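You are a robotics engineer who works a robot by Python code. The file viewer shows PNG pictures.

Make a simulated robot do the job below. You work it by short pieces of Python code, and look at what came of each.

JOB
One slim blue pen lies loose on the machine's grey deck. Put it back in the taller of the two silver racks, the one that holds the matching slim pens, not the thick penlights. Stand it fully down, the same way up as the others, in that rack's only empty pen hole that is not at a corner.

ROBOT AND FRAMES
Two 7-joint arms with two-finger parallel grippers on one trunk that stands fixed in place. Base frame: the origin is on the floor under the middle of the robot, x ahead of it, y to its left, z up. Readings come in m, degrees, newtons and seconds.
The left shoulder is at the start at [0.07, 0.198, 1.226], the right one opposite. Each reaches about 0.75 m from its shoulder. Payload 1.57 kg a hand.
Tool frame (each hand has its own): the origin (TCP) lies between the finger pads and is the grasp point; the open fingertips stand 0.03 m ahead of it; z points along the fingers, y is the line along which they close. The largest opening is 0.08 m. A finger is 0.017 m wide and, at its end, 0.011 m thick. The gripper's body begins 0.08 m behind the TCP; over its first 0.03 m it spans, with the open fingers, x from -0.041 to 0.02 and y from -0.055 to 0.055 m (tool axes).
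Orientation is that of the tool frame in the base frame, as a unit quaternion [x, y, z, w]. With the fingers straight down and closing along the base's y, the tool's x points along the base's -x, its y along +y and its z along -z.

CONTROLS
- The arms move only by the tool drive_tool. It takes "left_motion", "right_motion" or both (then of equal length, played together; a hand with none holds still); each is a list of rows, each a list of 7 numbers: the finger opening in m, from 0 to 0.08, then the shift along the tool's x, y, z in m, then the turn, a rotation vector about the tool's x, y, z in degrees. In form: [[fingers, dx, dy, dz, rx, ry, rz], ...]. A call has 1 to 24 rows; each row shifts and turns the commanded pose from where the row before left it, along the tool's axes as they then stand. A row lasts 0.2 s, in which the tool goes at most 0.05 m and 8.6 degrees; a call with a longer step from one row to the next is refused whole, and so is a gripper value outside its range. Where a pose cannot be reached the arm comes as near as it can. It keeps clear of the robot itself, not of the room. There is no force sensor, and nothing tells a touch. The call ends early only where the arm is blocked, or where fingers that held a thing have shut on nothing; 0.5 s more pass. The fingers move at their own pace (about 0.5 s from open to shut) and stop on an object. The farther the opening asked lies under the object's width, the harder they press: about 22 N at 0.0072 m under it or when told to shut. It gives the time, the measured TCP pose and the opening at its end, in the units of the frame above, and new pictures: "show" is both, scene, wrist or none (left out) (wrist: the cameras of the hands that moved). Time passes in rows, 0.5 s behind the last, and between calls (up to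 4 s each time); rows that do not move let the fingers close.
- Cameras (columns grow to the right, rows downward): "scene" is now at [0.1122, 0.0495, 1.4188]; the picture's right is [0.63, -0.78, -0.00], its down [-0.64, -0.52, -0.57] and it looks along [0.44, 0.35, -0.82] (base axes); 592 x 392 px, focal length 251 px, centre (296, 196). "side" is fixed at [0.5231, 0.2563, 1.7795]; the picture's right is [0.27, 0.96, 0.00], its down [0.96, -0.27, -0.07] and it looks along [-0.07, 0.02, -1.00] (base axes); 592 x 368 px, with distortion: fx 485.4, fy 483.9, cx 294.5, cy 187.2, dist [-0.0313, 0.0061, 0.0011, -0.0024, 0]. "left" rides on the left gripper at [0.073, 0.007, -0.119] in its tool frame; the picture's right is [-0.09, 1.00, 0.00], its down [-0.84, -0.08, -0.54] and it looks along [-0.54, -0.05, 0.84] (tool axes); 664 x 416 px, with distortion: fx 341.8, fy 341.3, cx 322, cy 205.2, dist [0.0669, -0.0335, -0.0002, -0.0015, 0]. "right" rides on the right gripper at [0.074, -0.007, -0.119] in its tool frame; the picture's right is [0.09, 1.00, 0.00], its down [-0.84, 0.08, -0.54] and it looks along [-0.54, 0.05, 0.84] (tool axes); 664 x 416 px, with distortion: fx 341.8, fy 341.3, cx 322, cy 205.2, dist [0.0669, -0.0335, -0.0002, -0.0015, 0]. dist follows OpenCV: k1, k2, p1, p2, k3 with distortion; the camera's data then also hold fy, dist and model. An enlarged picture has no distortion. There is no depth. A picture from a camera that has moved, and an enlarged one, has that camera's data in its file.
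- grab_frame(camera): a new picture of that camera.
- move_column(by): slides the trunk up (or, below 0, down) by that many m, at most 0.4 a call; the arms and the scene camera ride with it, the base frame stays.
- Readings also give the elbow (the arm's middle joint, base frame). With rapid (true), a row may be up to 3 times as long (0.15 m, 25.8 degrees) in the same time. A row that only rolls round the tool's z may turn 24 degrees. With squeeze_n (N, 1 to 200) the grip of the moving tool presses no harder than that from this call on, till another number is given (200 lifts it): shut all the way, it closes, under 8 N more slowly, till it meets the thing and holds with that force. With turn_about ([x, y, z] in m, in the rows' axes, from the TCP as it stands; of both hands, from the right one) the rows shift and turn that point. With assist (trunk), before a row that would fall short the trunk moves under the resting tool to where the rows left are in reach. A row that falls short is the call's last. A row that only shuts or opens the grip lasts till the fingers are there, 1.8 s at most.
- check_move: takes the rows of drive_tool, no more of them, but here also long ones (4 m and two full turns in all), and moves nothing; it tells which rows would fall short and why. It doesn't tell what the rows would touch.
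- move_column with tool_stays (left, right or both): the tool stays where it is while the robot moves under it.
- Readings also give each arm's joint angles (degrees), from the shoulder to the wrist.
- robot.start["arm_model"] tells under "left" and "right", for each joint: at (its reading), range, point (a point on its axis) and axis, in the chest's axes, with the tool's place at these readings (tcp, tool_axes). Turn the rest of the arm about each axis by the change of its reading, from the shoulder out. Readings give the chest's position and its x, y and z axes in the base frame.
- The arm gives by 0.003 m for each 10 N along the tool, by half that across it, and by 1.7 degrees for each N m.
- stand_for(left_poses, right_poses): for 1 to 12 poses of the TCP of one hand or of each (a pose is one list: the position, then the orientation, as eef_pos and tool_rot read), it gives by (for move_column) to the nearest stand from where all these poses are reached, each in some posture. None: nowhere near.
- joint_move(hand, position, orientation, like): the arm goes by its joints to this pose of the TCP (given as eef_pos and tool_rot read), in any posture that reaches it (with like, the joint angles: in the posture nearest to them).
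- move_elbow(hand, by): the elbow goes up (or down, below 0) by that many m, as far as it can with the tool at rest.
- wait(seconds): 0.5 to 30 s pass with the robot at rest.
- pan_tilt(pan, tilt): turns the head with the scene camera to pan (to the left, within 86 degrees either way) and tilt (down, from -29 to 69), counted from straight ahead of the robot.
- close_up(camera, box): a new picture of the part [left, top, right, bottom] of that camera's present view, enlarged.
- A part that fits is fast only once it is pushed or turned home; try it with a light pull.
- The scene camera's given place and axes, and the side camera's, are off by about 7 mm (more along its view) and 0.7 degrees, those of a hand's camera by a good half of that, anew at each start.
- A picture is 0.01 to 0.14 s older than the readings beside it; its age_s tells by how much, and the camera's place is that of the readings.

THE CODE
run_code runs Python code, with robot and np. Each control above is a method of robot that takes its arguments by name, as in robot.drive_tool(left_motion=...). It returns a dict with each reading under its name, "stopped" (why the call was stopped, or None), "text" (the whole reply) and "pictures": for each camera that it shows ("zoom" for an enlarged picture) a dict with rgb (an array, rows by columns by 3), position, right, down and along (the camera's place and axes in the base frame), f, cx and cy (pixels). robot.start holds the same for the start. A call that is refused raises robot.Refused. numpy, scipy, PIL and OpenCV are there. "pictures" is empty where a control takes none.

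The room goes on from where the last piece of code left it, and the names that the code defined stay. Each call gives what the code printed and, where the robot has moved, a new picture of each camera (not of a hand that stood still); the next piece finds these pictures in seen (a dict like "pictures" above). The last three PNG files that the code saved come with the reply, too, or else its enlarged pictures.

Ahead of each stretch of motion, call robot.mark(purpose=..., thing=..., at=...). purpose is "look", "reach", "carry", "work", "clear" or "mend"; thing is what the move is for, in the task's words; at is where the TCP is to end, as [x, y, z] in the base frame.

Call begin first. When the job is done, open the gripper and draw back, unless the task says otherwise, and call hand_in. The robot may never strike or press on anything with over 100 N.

Request:
begin()

```text
The code runs in /workdir/runs/start0.
t: 0.0
left_eef_pos: [0.3326, 0.3769, 1.1638]
left_tool_rot: [0.0, 1.0, -0.001, -0.001]
left_opening: 0.0801
left_joint angles: [28.5, 117.8, -8.7, 122.5, 122.6, -94.4, 24.7]
left_elbow: [0.0406, 0.4235, 1.3374]
right_eef_pos: [0.3296, 0.0221, 1.1188]
right_tool_rot: [0.0, 1.0, -0.001, -0.001]
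right_opening: 0.08
right_joint angles: [111.3, 23.8, -85.2, 122.2, 113.6, -90.7, 99.4]
right_elbow: [0.2939, -0.2743, 1.3145]
trunk travel left (down, up): [-0.8, 0.14]
chest position: [0.0022, 0.0011, 1.2257]
chest axes: [[1.0, 0.0004, -0.0018], [-0.0004, 1.0, -0.0012], [0.0018, 0.0012, 1.0]]
head pan, tilt: [38.7, 55.3]
at 0 s; pictures: scene, right, left, side
```

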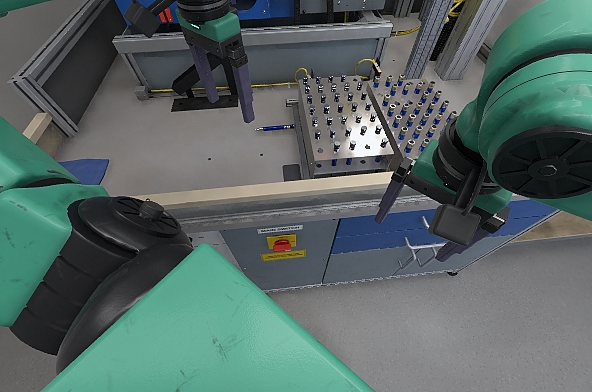

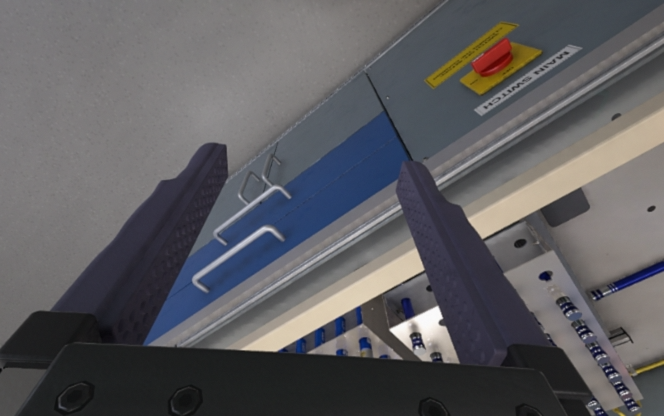

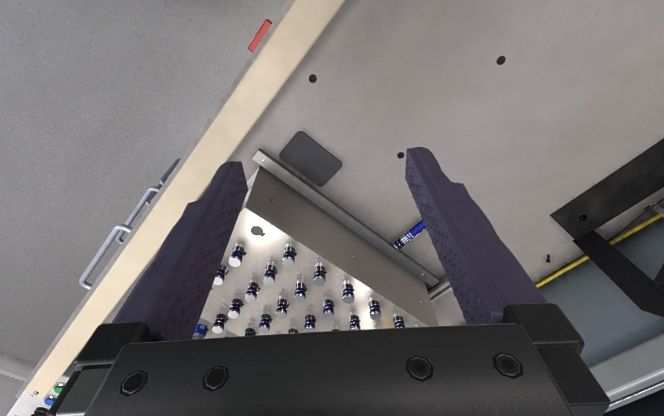

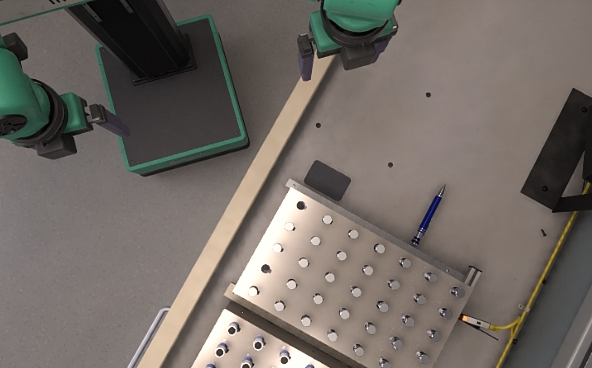

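```python
from PIL import Image
import cv2, json
print(robot.start.keys())
print(robot.start['arm_model'])
for k,p in robot.start['pictures'].items():
    print(k,{a:(b if a!='rgb' else b.shape) for a,b in p.items()})
def zoom(cam,box,name):
    r=robot.close_up(camera=cam,box=box)
    p=r['pictures']['zoom']
    Image.fromarray(p['rgb']).save(name+'.png')
    print(name,{a:(b if a!='rgb' else b.shape) for a,b in p.items()})
    return p
z1=zoom('side',[380,170,480,260],'z1')
z2=zoom('side',[220,170,490,368],'z2')
z3=zoom('scene',[240,60,420,190],'z3')
```

```text
dict_keys(['stopped', 'text', 't', 'left_eef_pos', 'left_tool_rot', 'left_opening', 'left_joint angles', 'left_elbow', 'right_eef_pos', 'right_tool_rot', 'right_opening', 'right_joint angles', 'right_elbow', 'trunk travel left (down, up)', 'chest position', 'chest axes', 'head pan, tilt', 'pictures', 'arm_model'])
{'left': {'at': [28.47, 117.8, -8.66, 122.55, 122.56, -94.4, 24.71], 'range': [[-66.0, 170.0], [-23.0, 147.0], [-147.0, 147.0], [2.0, 144.0], [-164.0, 164.0], [-115.0, 115.0], [-172.0, 172.0]], 'point': [[0.0677, 0.1321, 0.0006], [0.0677, 0.1969, 0.0007], [0.051, 0.2632, 0.0314], [0.0379, 0.4197, 0.1132], [0.1293, 0.4034, 0.1353], [0.3289, 0.3748, 0.1507], [0.329, 0.3748, 0.0957]], 'axis': [[0.0, -1.0, -0.0012], [0.8782, -0.0006, 0.4782], [0.2231, -0.8841, -0.4107], [0.2859, 0.4621, -0.8395], [-0.9056, 0.4168, -0.079], [-0.418, -0.9084, -0.0013], [-0.0026, -0.0002, 1.0]], 'slides': [False, False, False, False, False, False, False], 'tcp': [0.3294, 0.3748, -0.0593], 'tool_axes': [[-1.0, 0.0001, -0.0026], [0.0001, 1.0, 0.0002], [0.0026, 0.0002, -1.0]]}, 'right': {'at': [111.33, 23.76, -85.22, 122.17, 113.59, -90.69, 99.37], 'range': [[-66.0, 170.0], [-23.0, 147.0], [-147.0, 147.0], [2.0, 144.0], [-164.0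, 164.0], [-115.0, 115.0], [-172.0, 172.0]], 'point': [[0.0678, -0.135, 0.0003], [0.0678, -0.1998, 0.0002], [0.1316, -0.23, 0.0252], [0.2901, -0.2752, 0.0899], [0.3004, -0.1812, 0.1023], [0.3254, 0.0194, 0.105], [0.3255, 0.0195, 0.05]], 'axis': [[0.0, -1.0, -0.0012], [0.3655, 0.0011, -0.9308], [0.8519, -0.4033, 0.334], [-0.3955, -0.0774, 0.9152], [-0.1631, 0.9865, 0.013], [0.9866, 0.1631, 0.0029], [0.0027, 0.0014, -1.0]], 'slides': [False, False, False, False, False, False, False], 'tcp': [0.326, 0.0197, -0.105], 'tool_axes': [[-1.0, -0.0002, -0.0027], [-0.0002, 1.0, 0.0014], [0.0027, 0.0014, -1.0]]}}
scene {'position': array([0.1122, 0.0495, 1.4188]), 'right': array([ 6.254e-01, -7.803e-01, -2.000e-04]), 'down': array([-0.643 , -0.5151, -0.5668]), 'along': array([ 0.4422,  0.3546, -0.8239]), 'f': 250.9, 'cx': 296.0, 'cy': 196.0, 'age_s': 0.1, 'rgb': (392, 592, 3)}
right {'position': array([0.2567, 0.0171, 1.2388]), 'right': array([-0.0918,  0.9958, -0.0015]), 'down': array([0.8375, 0.078 , 0.5408]), 'along': array([ 0.5387,  0.0484, -0.8411]), 'f': 341.8, 'cx': 322.0, 'cy': 205.2, 'fy': 341.3, 'dist': array([ 0.0669, -0.0335, -0.0002, -0.0015,  0.    ]), 'model': 'radial', 'age_s': 0.103, 'rgb': (416, 664, 3)}
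left {'position': array([0.2613, 0.384 , 1.2837]), 'right': array([ 0.0925,  0.9957, -0.0025]), 'down': array([ 0.8375, -0.0764,  0.541 ]), 'along': array([ 0.5385, -0.0521, -0.8411]), 'f': 341.8, 'cx': 322.0, 'cy': 205.2, 'fy': 341.3, 'dist': array([ 0.0669, -0.0335, -0.0002, -0.0015,  0.    ]), 'model': 'radial', 'age_s': 0.078, 'rgb': (416, 664, 3)}
side {'position': array([0.5231, 0.2563, 1.7795]), 'right': array([0.271 , 0.9626, 0.    ]), 'down': array([ 0.96  , -0.2703, -0.0727]), 'along': array([-0.07  ,  0.0197, -0.9974]), 'f': 485.4, 'cx': 294.5, 'cy': 187.2, 'fy': 483.9, 'dist': array([-0.0313,  0.0061,  0.0011, -0.0024,  0.    ]), 'model': 'radial', 'age_s': 0.084, 'rgb': (368, 592, 3)}
z1 {'position': array([0.5231, 0.2563, 1.7795]), 'right': array([0.271 , 0.9626, 0.    ]), 'down': array([ 0.96  , -0.2703, -0.0727]), 'along': array([-0.07  ,  0.0197, -0.9974]), 'f': 1993.2, 'cx': -263.8, 'cy': 71.5, 'age_s': 0.084, 'rgb': (373, 592, 3)}
z2 {'position': array([0.5231, 0.2563, 1.7795]), 'right': array([0.271 , 0.9626, 0.    ]), 'down': array([ 0.96  , -0.2703, -0.0727]), 'along': array([-0.07  ,  0.0197, -0.9974]), 'f': 903.4, 'cx': 181.1, 'cy': 32.3, 'age_s': 0.084, 'rgb': (373, 592, 3)}
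z3 {'position': array([0.1122, 0.0495, 1.4188]), 'right': array([ 6.254e-01, -7.803e-01, -2.000e-04]), 'down': array([-0.643 , -0.5151, -0.5668]), 'along': array([ 0.4422,  0.3546, -0.8239]), 'f': 756.6, 'cx': 193.5, 'cy': 410.1, 'age_s': 0.1, 'rgb': (392, 592, 3)}
at 0 s; pictures: z1.png, z2.png, z3.png
```

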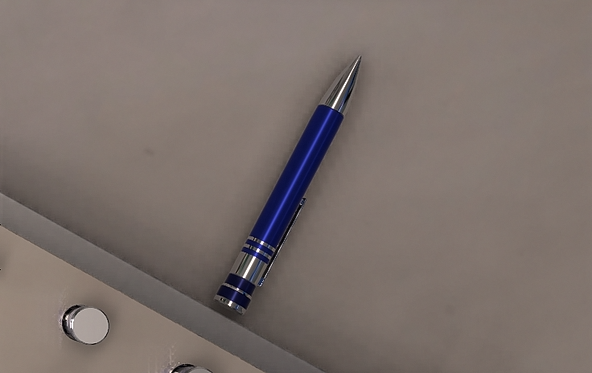

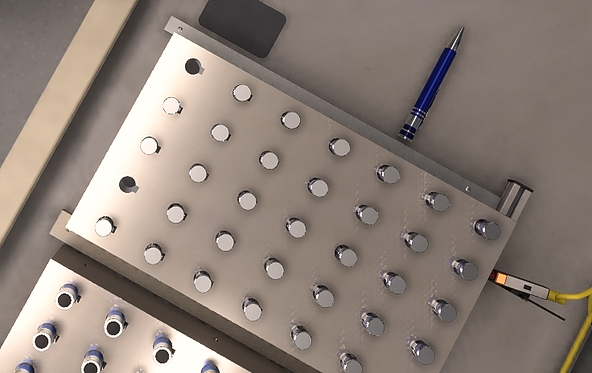

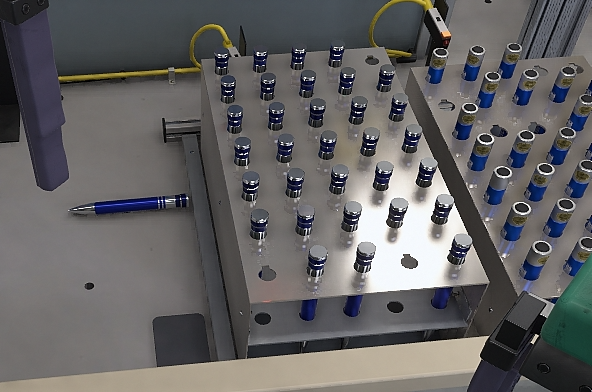

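```python
z4=zoom('side',[240,248,300,298],'z4')
z5=zoom('scene',[345,130,400,175],'z5')
z6=zoom('scene',[250,110,305,145],'z6')
```

```text
z4 {'position': array([0.5231, 0.2563, 1.7795]), 'right': array([0.271 , 0.9626, 0.    ]), 'down': array([ 0.96  , -0.2703, -0.0727]), 'along': array([-0.07  ,  0.0197, -0.9974]), 'f': 3607.5, 'cx': 477.6, 'cy': -453.5, 'age_s': 0.084, 'rgb': (373, 592, 3)}
z5 {'position': array([0.1122, 0.0495, 1.4188]), 'right': array([ 6.254e-01, -7.803e-01, -2.000e-04]), 'down': array([-0.643 , -0.5151, -0.5668]), 'along': array([ 0.4422,  0.3546, -0.8239]), 'f': 2185.6, 'cx': -370.4, 'cy': 574.9, 'age_s': 0.1, 'rgb': (392, 592, 3)}
z6 {'position': array([0.1122, 0.0495, 1.4188]), 'right': array([ 6.254e-01, -7.803e-01, -2.000e-04]), 'down': array([-0.643 , -0.5151, -0.5668]), 'along': array([ 0.4422,  0.3546, -0.8239]), 'f': 2700.6, 'cx': 495.1, 'cy': 933.3, 'age_s': 0.1, 'rgb': (392, 592, 3)}
at 0 s; pictures: z4.png, z5.png, z6.png
```

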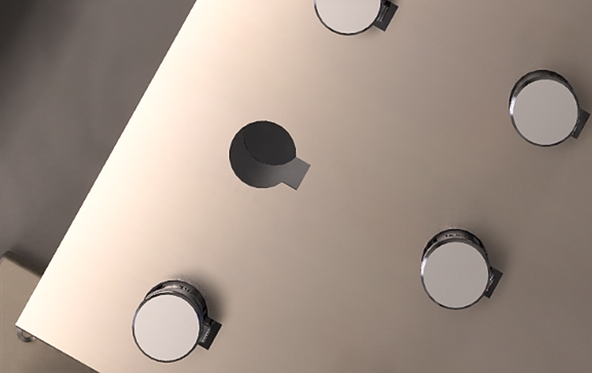

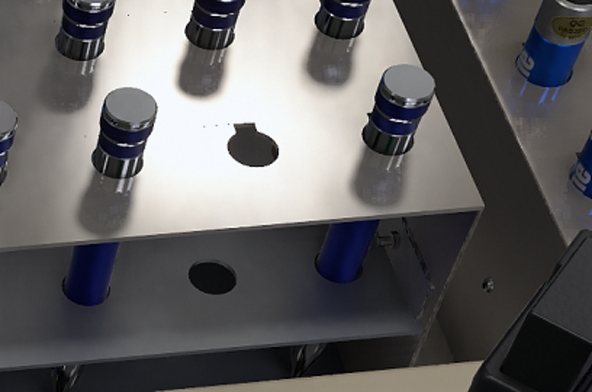

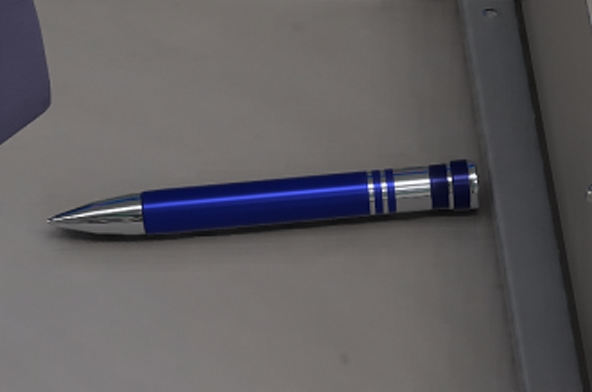

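```python
z7=zoom('left',[370,200,450,270],'z7')
z8=zoom('left',[205,200,335,320],'z8')
z9=zoom('right',[500,220,664,350],'z9')
```

```text
z7 {'position': array([0.2613, 0.384 , 1.2837]), 'right': array([ 0.0925,  0.9957, -0.0025]), 'down': array([ 0.8375, -0.0764,  0.541 ]), 'along': array([ 0.5385, -0.0521, -0.8411]), 'f': 2031.5, 'cx': -188.2, 'cy': 30.6, 'age_s': 0.078, 'rgb': (415, 664, 3)}
z8 {'position': array([0.2613, 0.384 , 1.2837]), 'right': array([ 0.0925,  0.9957, -0.0025]), 'down': array([ 0.8375, -0.0764,  0.541 ]), 'along': array([ 0.5385, -0.0521, -0.8411]), 'f': 1187.3, 'cx': 510.8, 'cy': 18.1, 'age_s': 0.078, 'rgb': (415, 664, 3)}
z9 {'position': array([0.2567, 0.0171, 1.2388]), 'right': array([-0.0918,  0.9958, -0.0015]), 'down': array([0.8375, 0.078 , 0.5408]), 'along': array([ 0.5387,  0.0484, -0.8411]), 'f': 1111.5, 'cx': -428.0, 'cy': -47.1, 'age_s': 0.103, 'rgb': (415, 664, 3)}
at 0 s; pictures: z7.png, z8.png, z9.png
```

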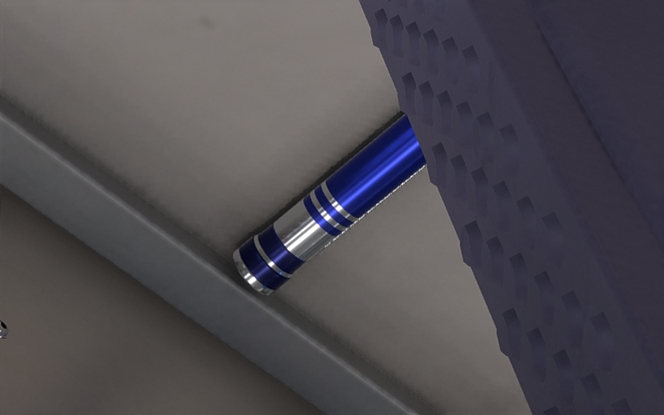

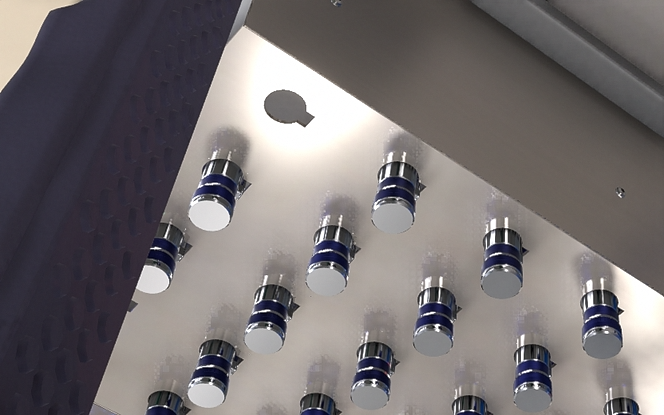

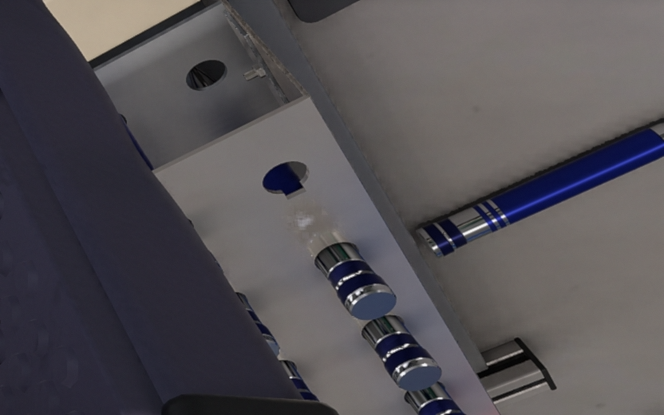

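```python
np.set_printoptions(precision=4,suppress=True,linewidth=150)
def ray(p,uv):
    u,v=uv
    if 'dist' in p:
        K=np.array([[p['f'],0,p['cx']],[0,p.get('fy',p['f']),p['cy']],[0,0,1]])
        x,y=cv2.undistortPoints(np.array([[[u,v]]],float),K,np.array(p['dist']))[0,0]
    else:
        x=(u-p['cx'])/p['f'];y=(v-p['cy'])/p.get('fy',p['f'])
    d=np.array(p['right'])*x+np.array(p['down'])*y+np.array(p['along'])
    return np.array(p['position']),d/np.linalg.norm(d)
def tri(*obs):
    A=np.zeros((3,3));b=np.zeros(3);R=[ray(p,uv) for p,uv in obs]
    for o,d in R:
        M=np.eye(3)-np.outer(d,d);A+=M;b+=M@o
    X=np.linalg.solve(A,b)
    return X,np.array([np.linalg.norm(np.cross(X-o,d)) for o,d in R])
def onz(p,uv,z):
    o,d=ray(p,uv);return o+d*(z-o[2])/d[2]
def proj(p,X):
    X=np.atleast_2d(X)-np.array(p['position'])
    c=np.stack([X@p['right'],X@p['down'],X@p['along']],1)
    K=np.array([[p['f'],0,p['cx']],[0,p.get('fy',p['f']),p['cy']],[0,0,1]])
    return cv2.projectPoints(c,np.zeros(3),np.zeros(3),K,np.array(p.get('dist',np.zeros(5))))[0][:,0]
print('tip',tri((z1,(361,55)),(z6,(47,221))))
print('top',tri((z1,(230,307)),(z6,(476,184))))
print('top',tri((z1,(230,307)),(z6,(476,184)),(z7,(252,272)),(z9,(426,243))))
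print('top',tri((z7,(252,272)),(z9,(426,243))))
print('hole',tri((z4,(263,154)),(z5,(253,149))))
print('lower hole',tri((z4,(272,134)),(z5,(212,277))))
print('chole',tri((z2,(192.5,66)),(z3,(267,274))))
print('chole',tri((z8,(285,106)),(z9,(285,177))))
print('chole',tri((z2,(192.5,66)),(z3,(267,274)),(z8,(285,106)),(z9,(285,177))))
print('pen5 top',tri((z4,(167,327)),(z5,(408,81))))
print('rack corner',tri((z4,(16,325)),(z5,(484,207))))
print('rack corner L',tri((z8,(246,26)),(z9,(309,97))))
```

```text
tip (array([0.5283, 0.5541, 0.8677]), array([0.0021, 0.0021]))
top (array([0.6222, 0.4631, 0.8681]), array([0.0021, 0.0021]))
top (array([0.6237, 0.466 , 0.8618]), array([0.0033, 0.0033, 0.0046, 0.0022]))
top (array([0.6262, 0.4689, 0.8573]), array([0.003, 0.003]))
hole (array([0.5824, 0.1927, 0.9705]), array([0.0032, 0.0032]))
lower hole (array([0.5822, 0.192 , 0.9168]), array([0.0037, 0.0037]))
chole (array([0.4967, 0.2767, 0.9718]), array([0.0032, 0.0032]))
chole (array([0.5002, 0.2833, 0.9599]), array([0.0025, 0.0025]))
chole (array([0.4983, 0.2802, 0.964 ]), array([0.0061, 0.0035, 0.0056, 0.0012]))
pen5 top (array([0.6107, 0.1649, 0.9921]), array([0.0034, 0.0034]))
rack corner (array([0.6038, 0.1303, 0.9699]), array([0.0035, 0.0035]))
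rack corner L (array([0.4668, 0.2769, 0.9589]), array([0.002, 0.002]))
at 0 s; pictures: none, as the robot has not moved
```

```python
def zoom(cam,box,name,verbose=False):
    r=robot.close_up(camera=cam,box=[int(round(b)) for b in box])
    p=r['pictures']['zoom']
    if name: Image.fromarray(p['rgb']).save(name+'.png')
    if verbose: print(name,{a:(b if a!='rgb' else b.shape) for a,b in p.items()})
    return p
def mosaic(cam,box,k,name=None):
    # virtual pinhole picture of box at k times
    P=robot.start['pictures'][cam];H,W=P['rgb'].shape[:2]
    l,t,r,b=box
    f=P['f']*k;cx=(P['cx']-l)*k;cy=(P['cy']-t)*k
    ow,oh=int((r-l)*k),int((b-t)*k)
    out=np.zeros((oh,ow,3),np.uint8)
    tw,th=W/k,H/k
    nx=max(1,int(np.ceil((r-l+8-tw)/(tw*0.85)))+1);ny=max(1,int(np.ceil((b-t+8-th)/(th*0.85)))+1)
    xs=np.linspace(l-4,r+4-tw,nx) if nx>1 else [(l+r-tw)/2]
    ys=np.linspace(t-4,b+4-th,ny) if ny>1 else [(t+b-th)/2]
    for x in xs:
        for y in ys:
            x=min(max(x,0),W-tw);y=min(max(y,0),H-th)
            p=zoom(cam,[x,y,x+tw,y+th],None)
            s=f/p['f']
            M=np.array([[s,0,cx-s*p['cx']+0.5*s-0.5],[0,s,cy-s*p['cy']+0.5*s-0.5]])
            w=cv2.warpAffine(p['rgb'],M,(ow,oh),flags=cv2.INTER_CUBIC,borderMode=cv2.BORDER_REPLICATE)
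            m=cv2.warpAffine(np.ones(p['rgb'].shape[:2],np.uint8),M,(ow,oh),flags=cv2.INTER_NEAREST)>0
            out[m]=w[m]
    q={a:p[a] for a in('position','right','down','along')};q.update(f=f,cx=cx,cy=cy,rgb=out,cam=cam)
    if name: Image.fromarray(out).save(name+'.png')
    return q
m1=mosaic('scene',[110,0,280,135],6,'m1')
m2=mosaic('scene',[360,110,530,270],6,'m2')
m3=mosaic('side',[0,70,140,170],6,'m3')
```

```text
at 0 s; pictures: m1.png, m2.png, m3.png
```

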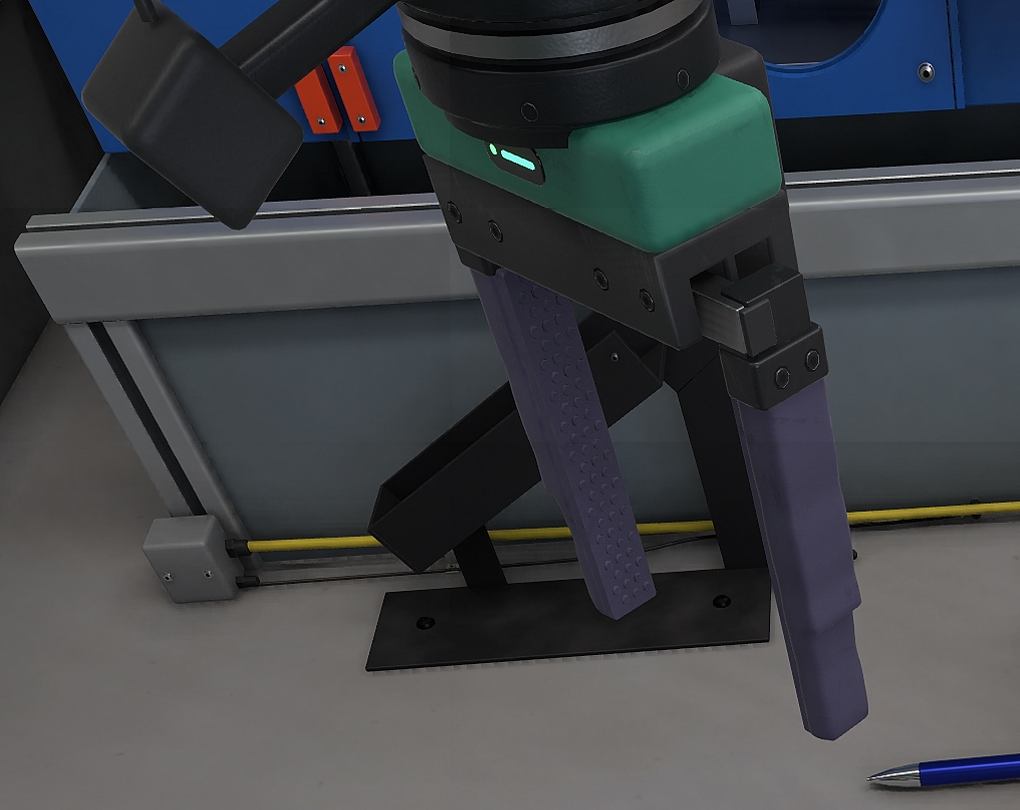

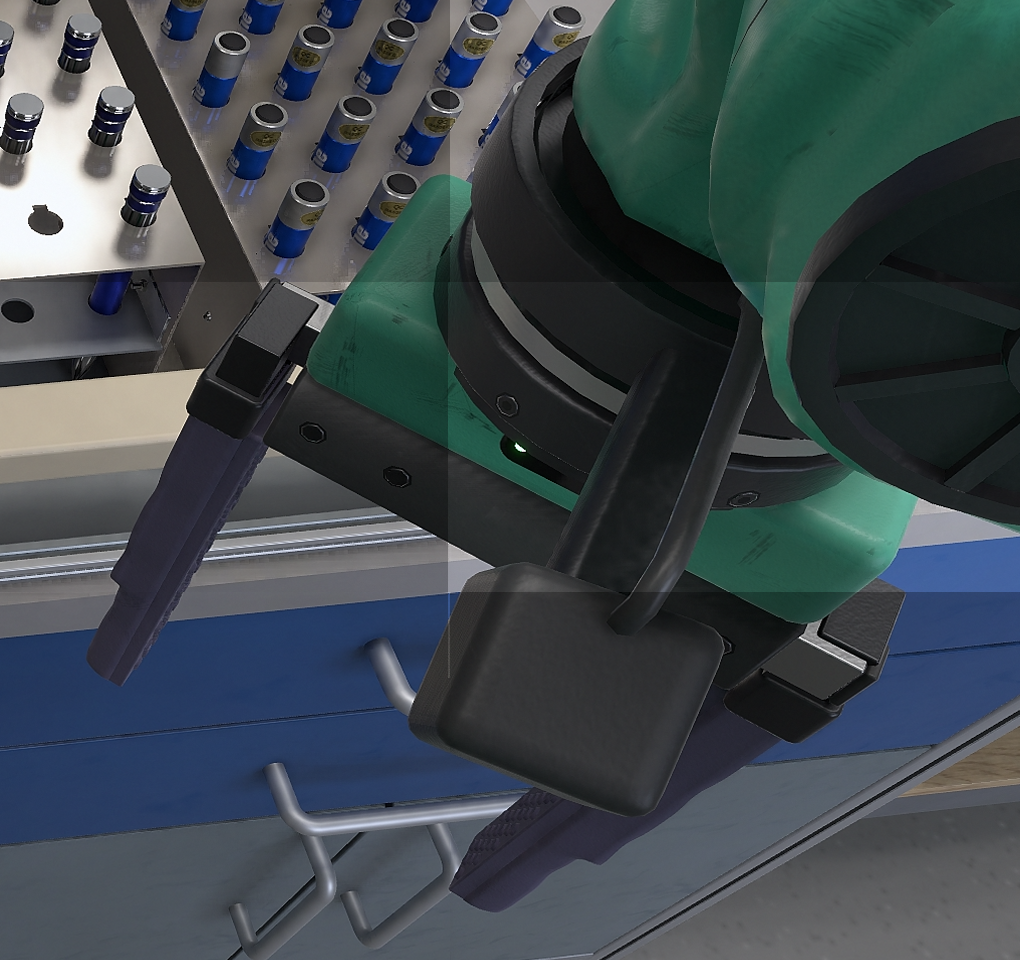

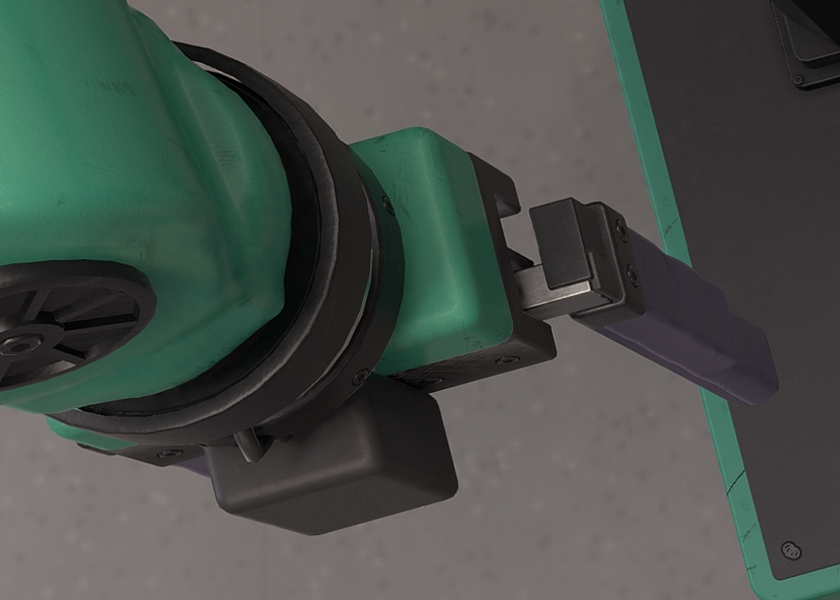

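```python
S0=mosaic('side',[220,150,490,366],6,'S0')
C0=mosaic('scene',[195,65,415,195],6,'C0')
L0=mosaic('left',[180,50,520,340],4.5,'L0')
```

```text
at 0 s; pictures: S0.png, C0.png, L0.png
```

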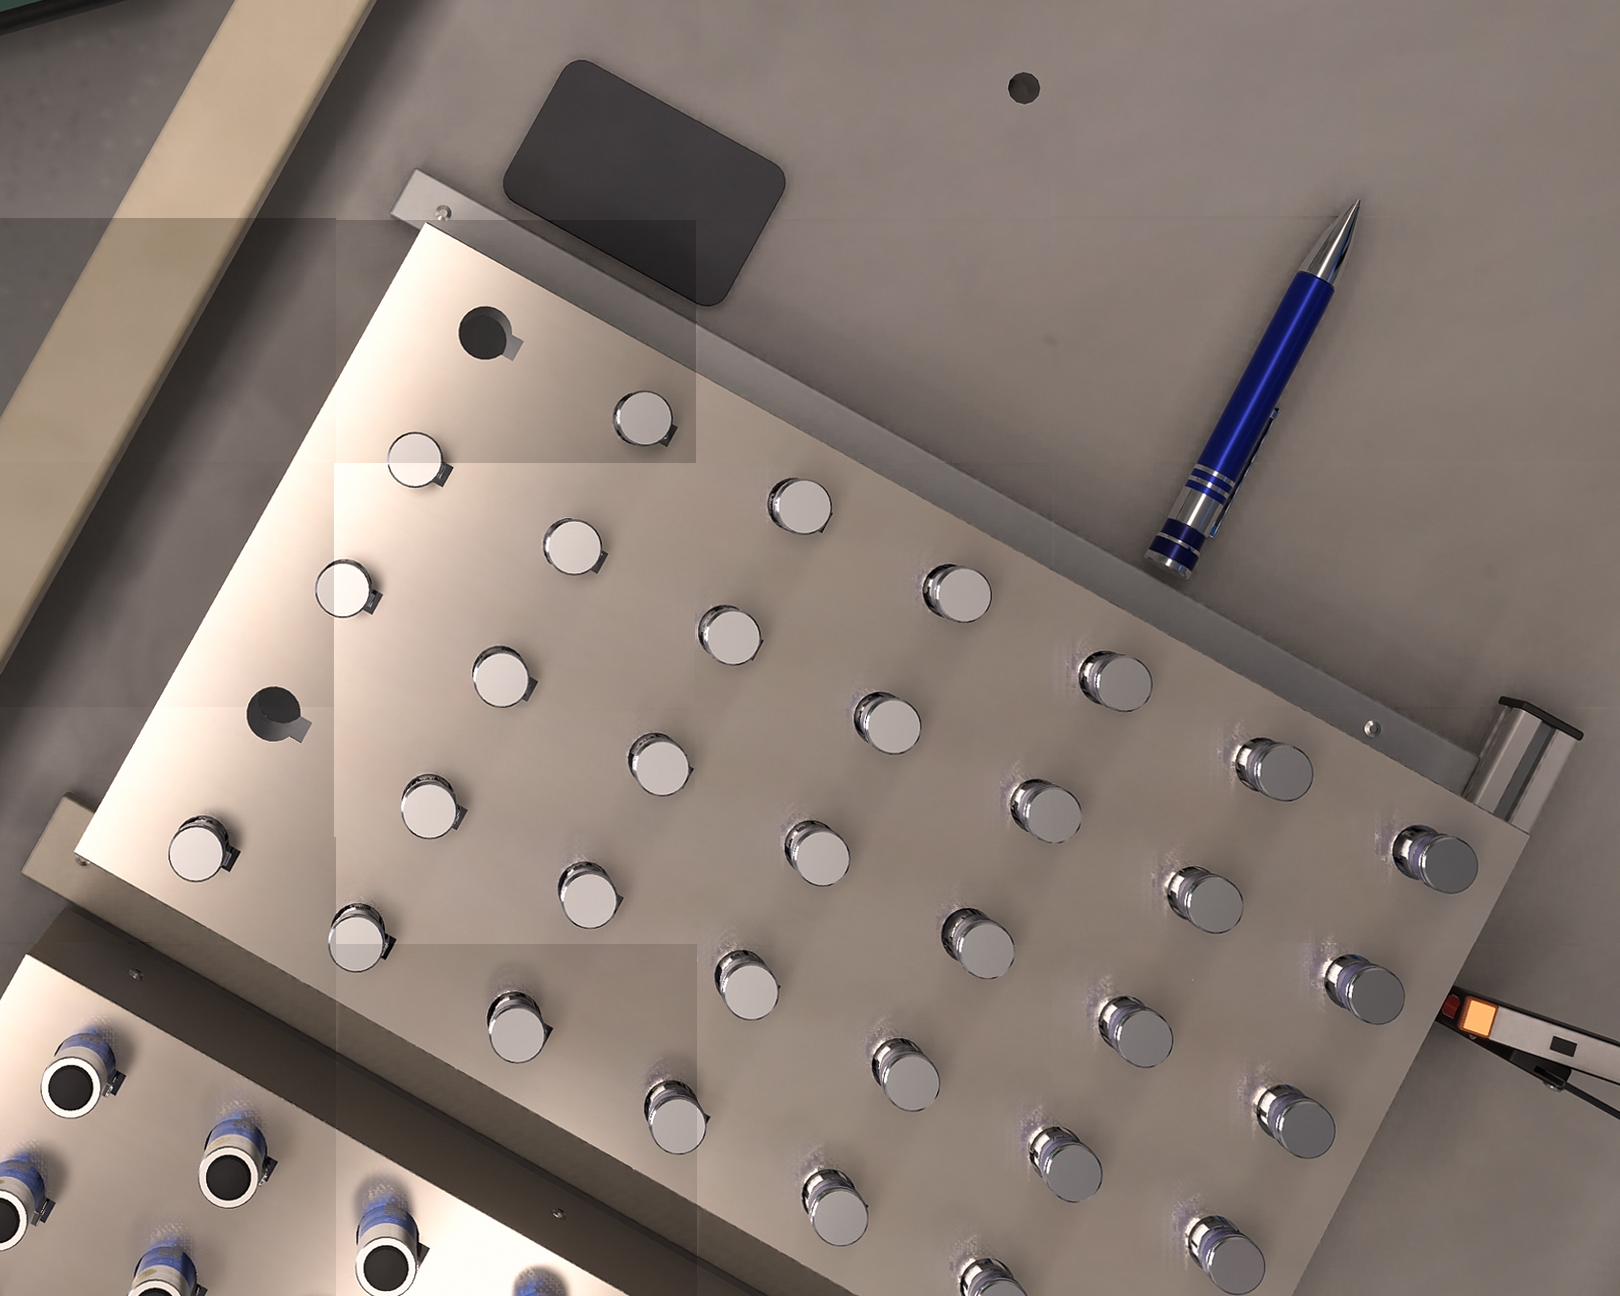

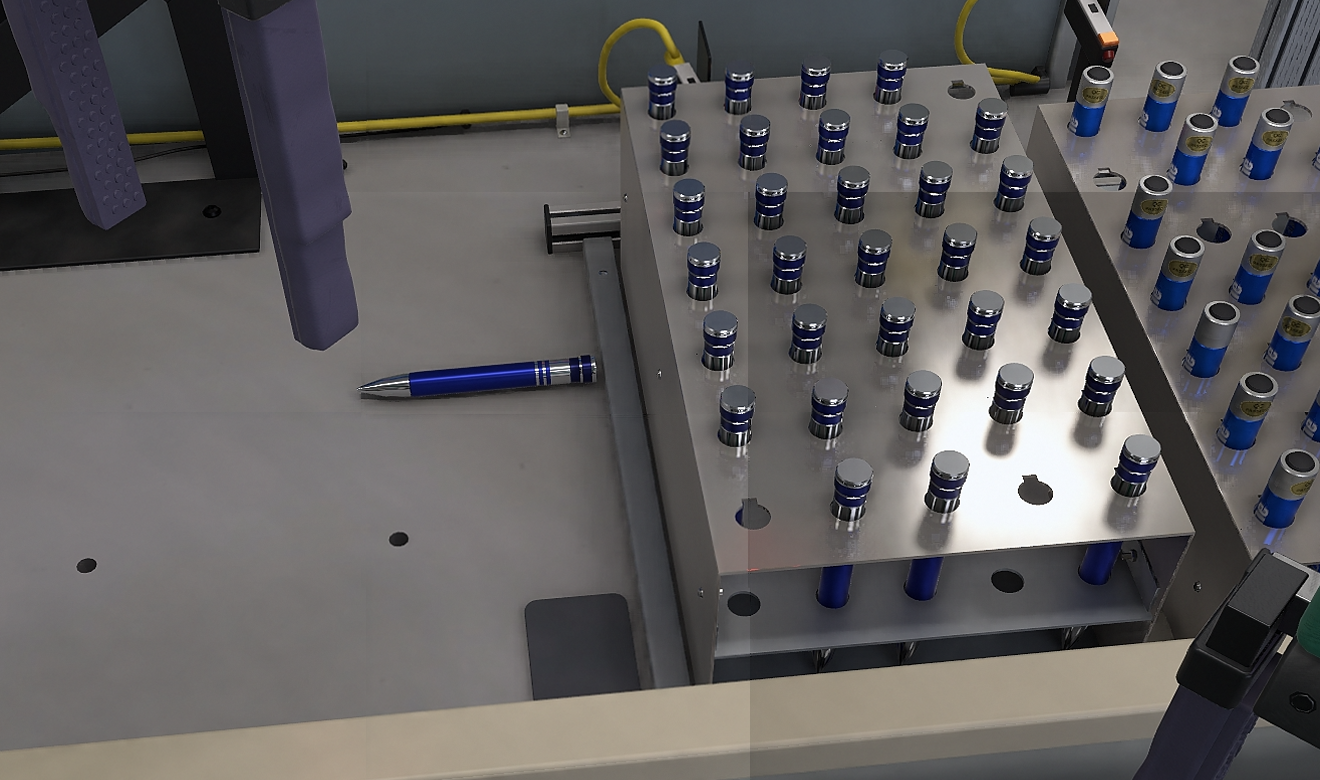

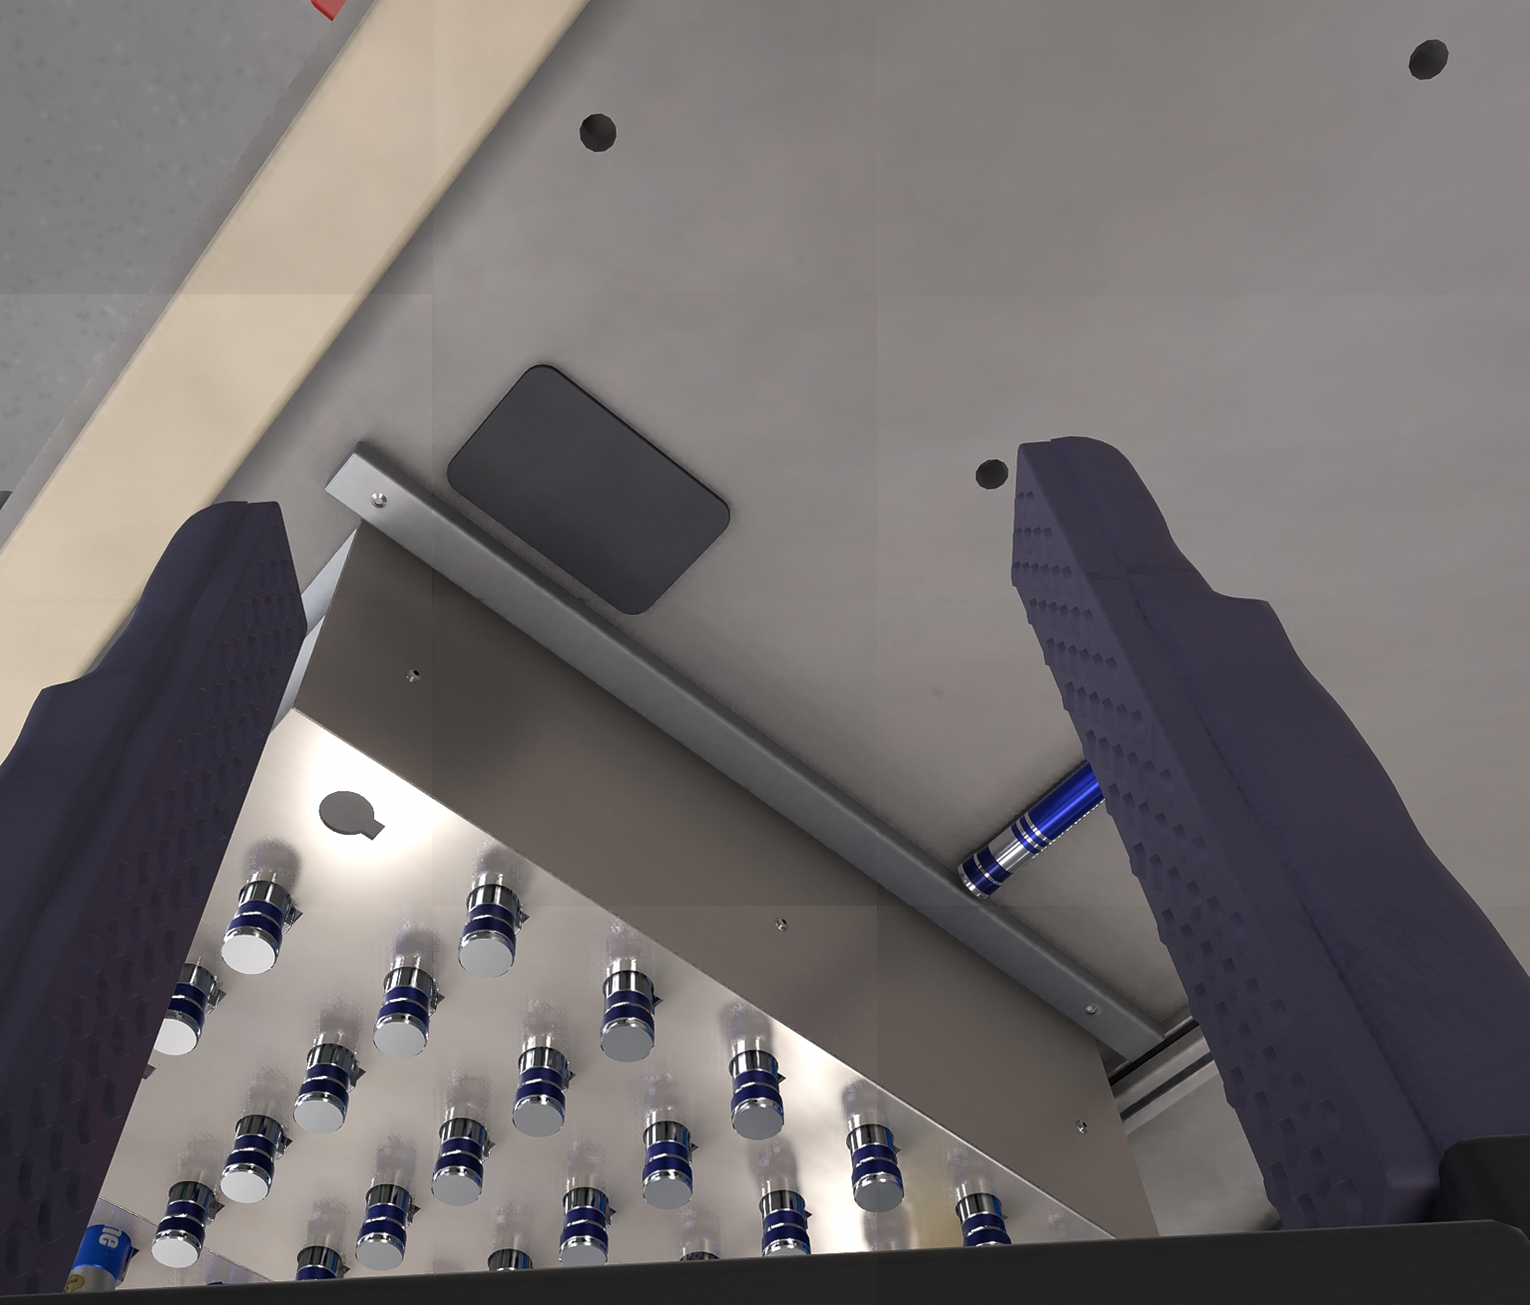

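```python
R0=mosaic('right',[380,90,660,410],4,'R0')
S1=mosaic('side',[285,2,445,140],6,'S1')
R1=mosaic('right',[150,130,480,260],4,'R1')
```

```text
at 0 s; pictures: R0.png, S1.png, R1.png
```

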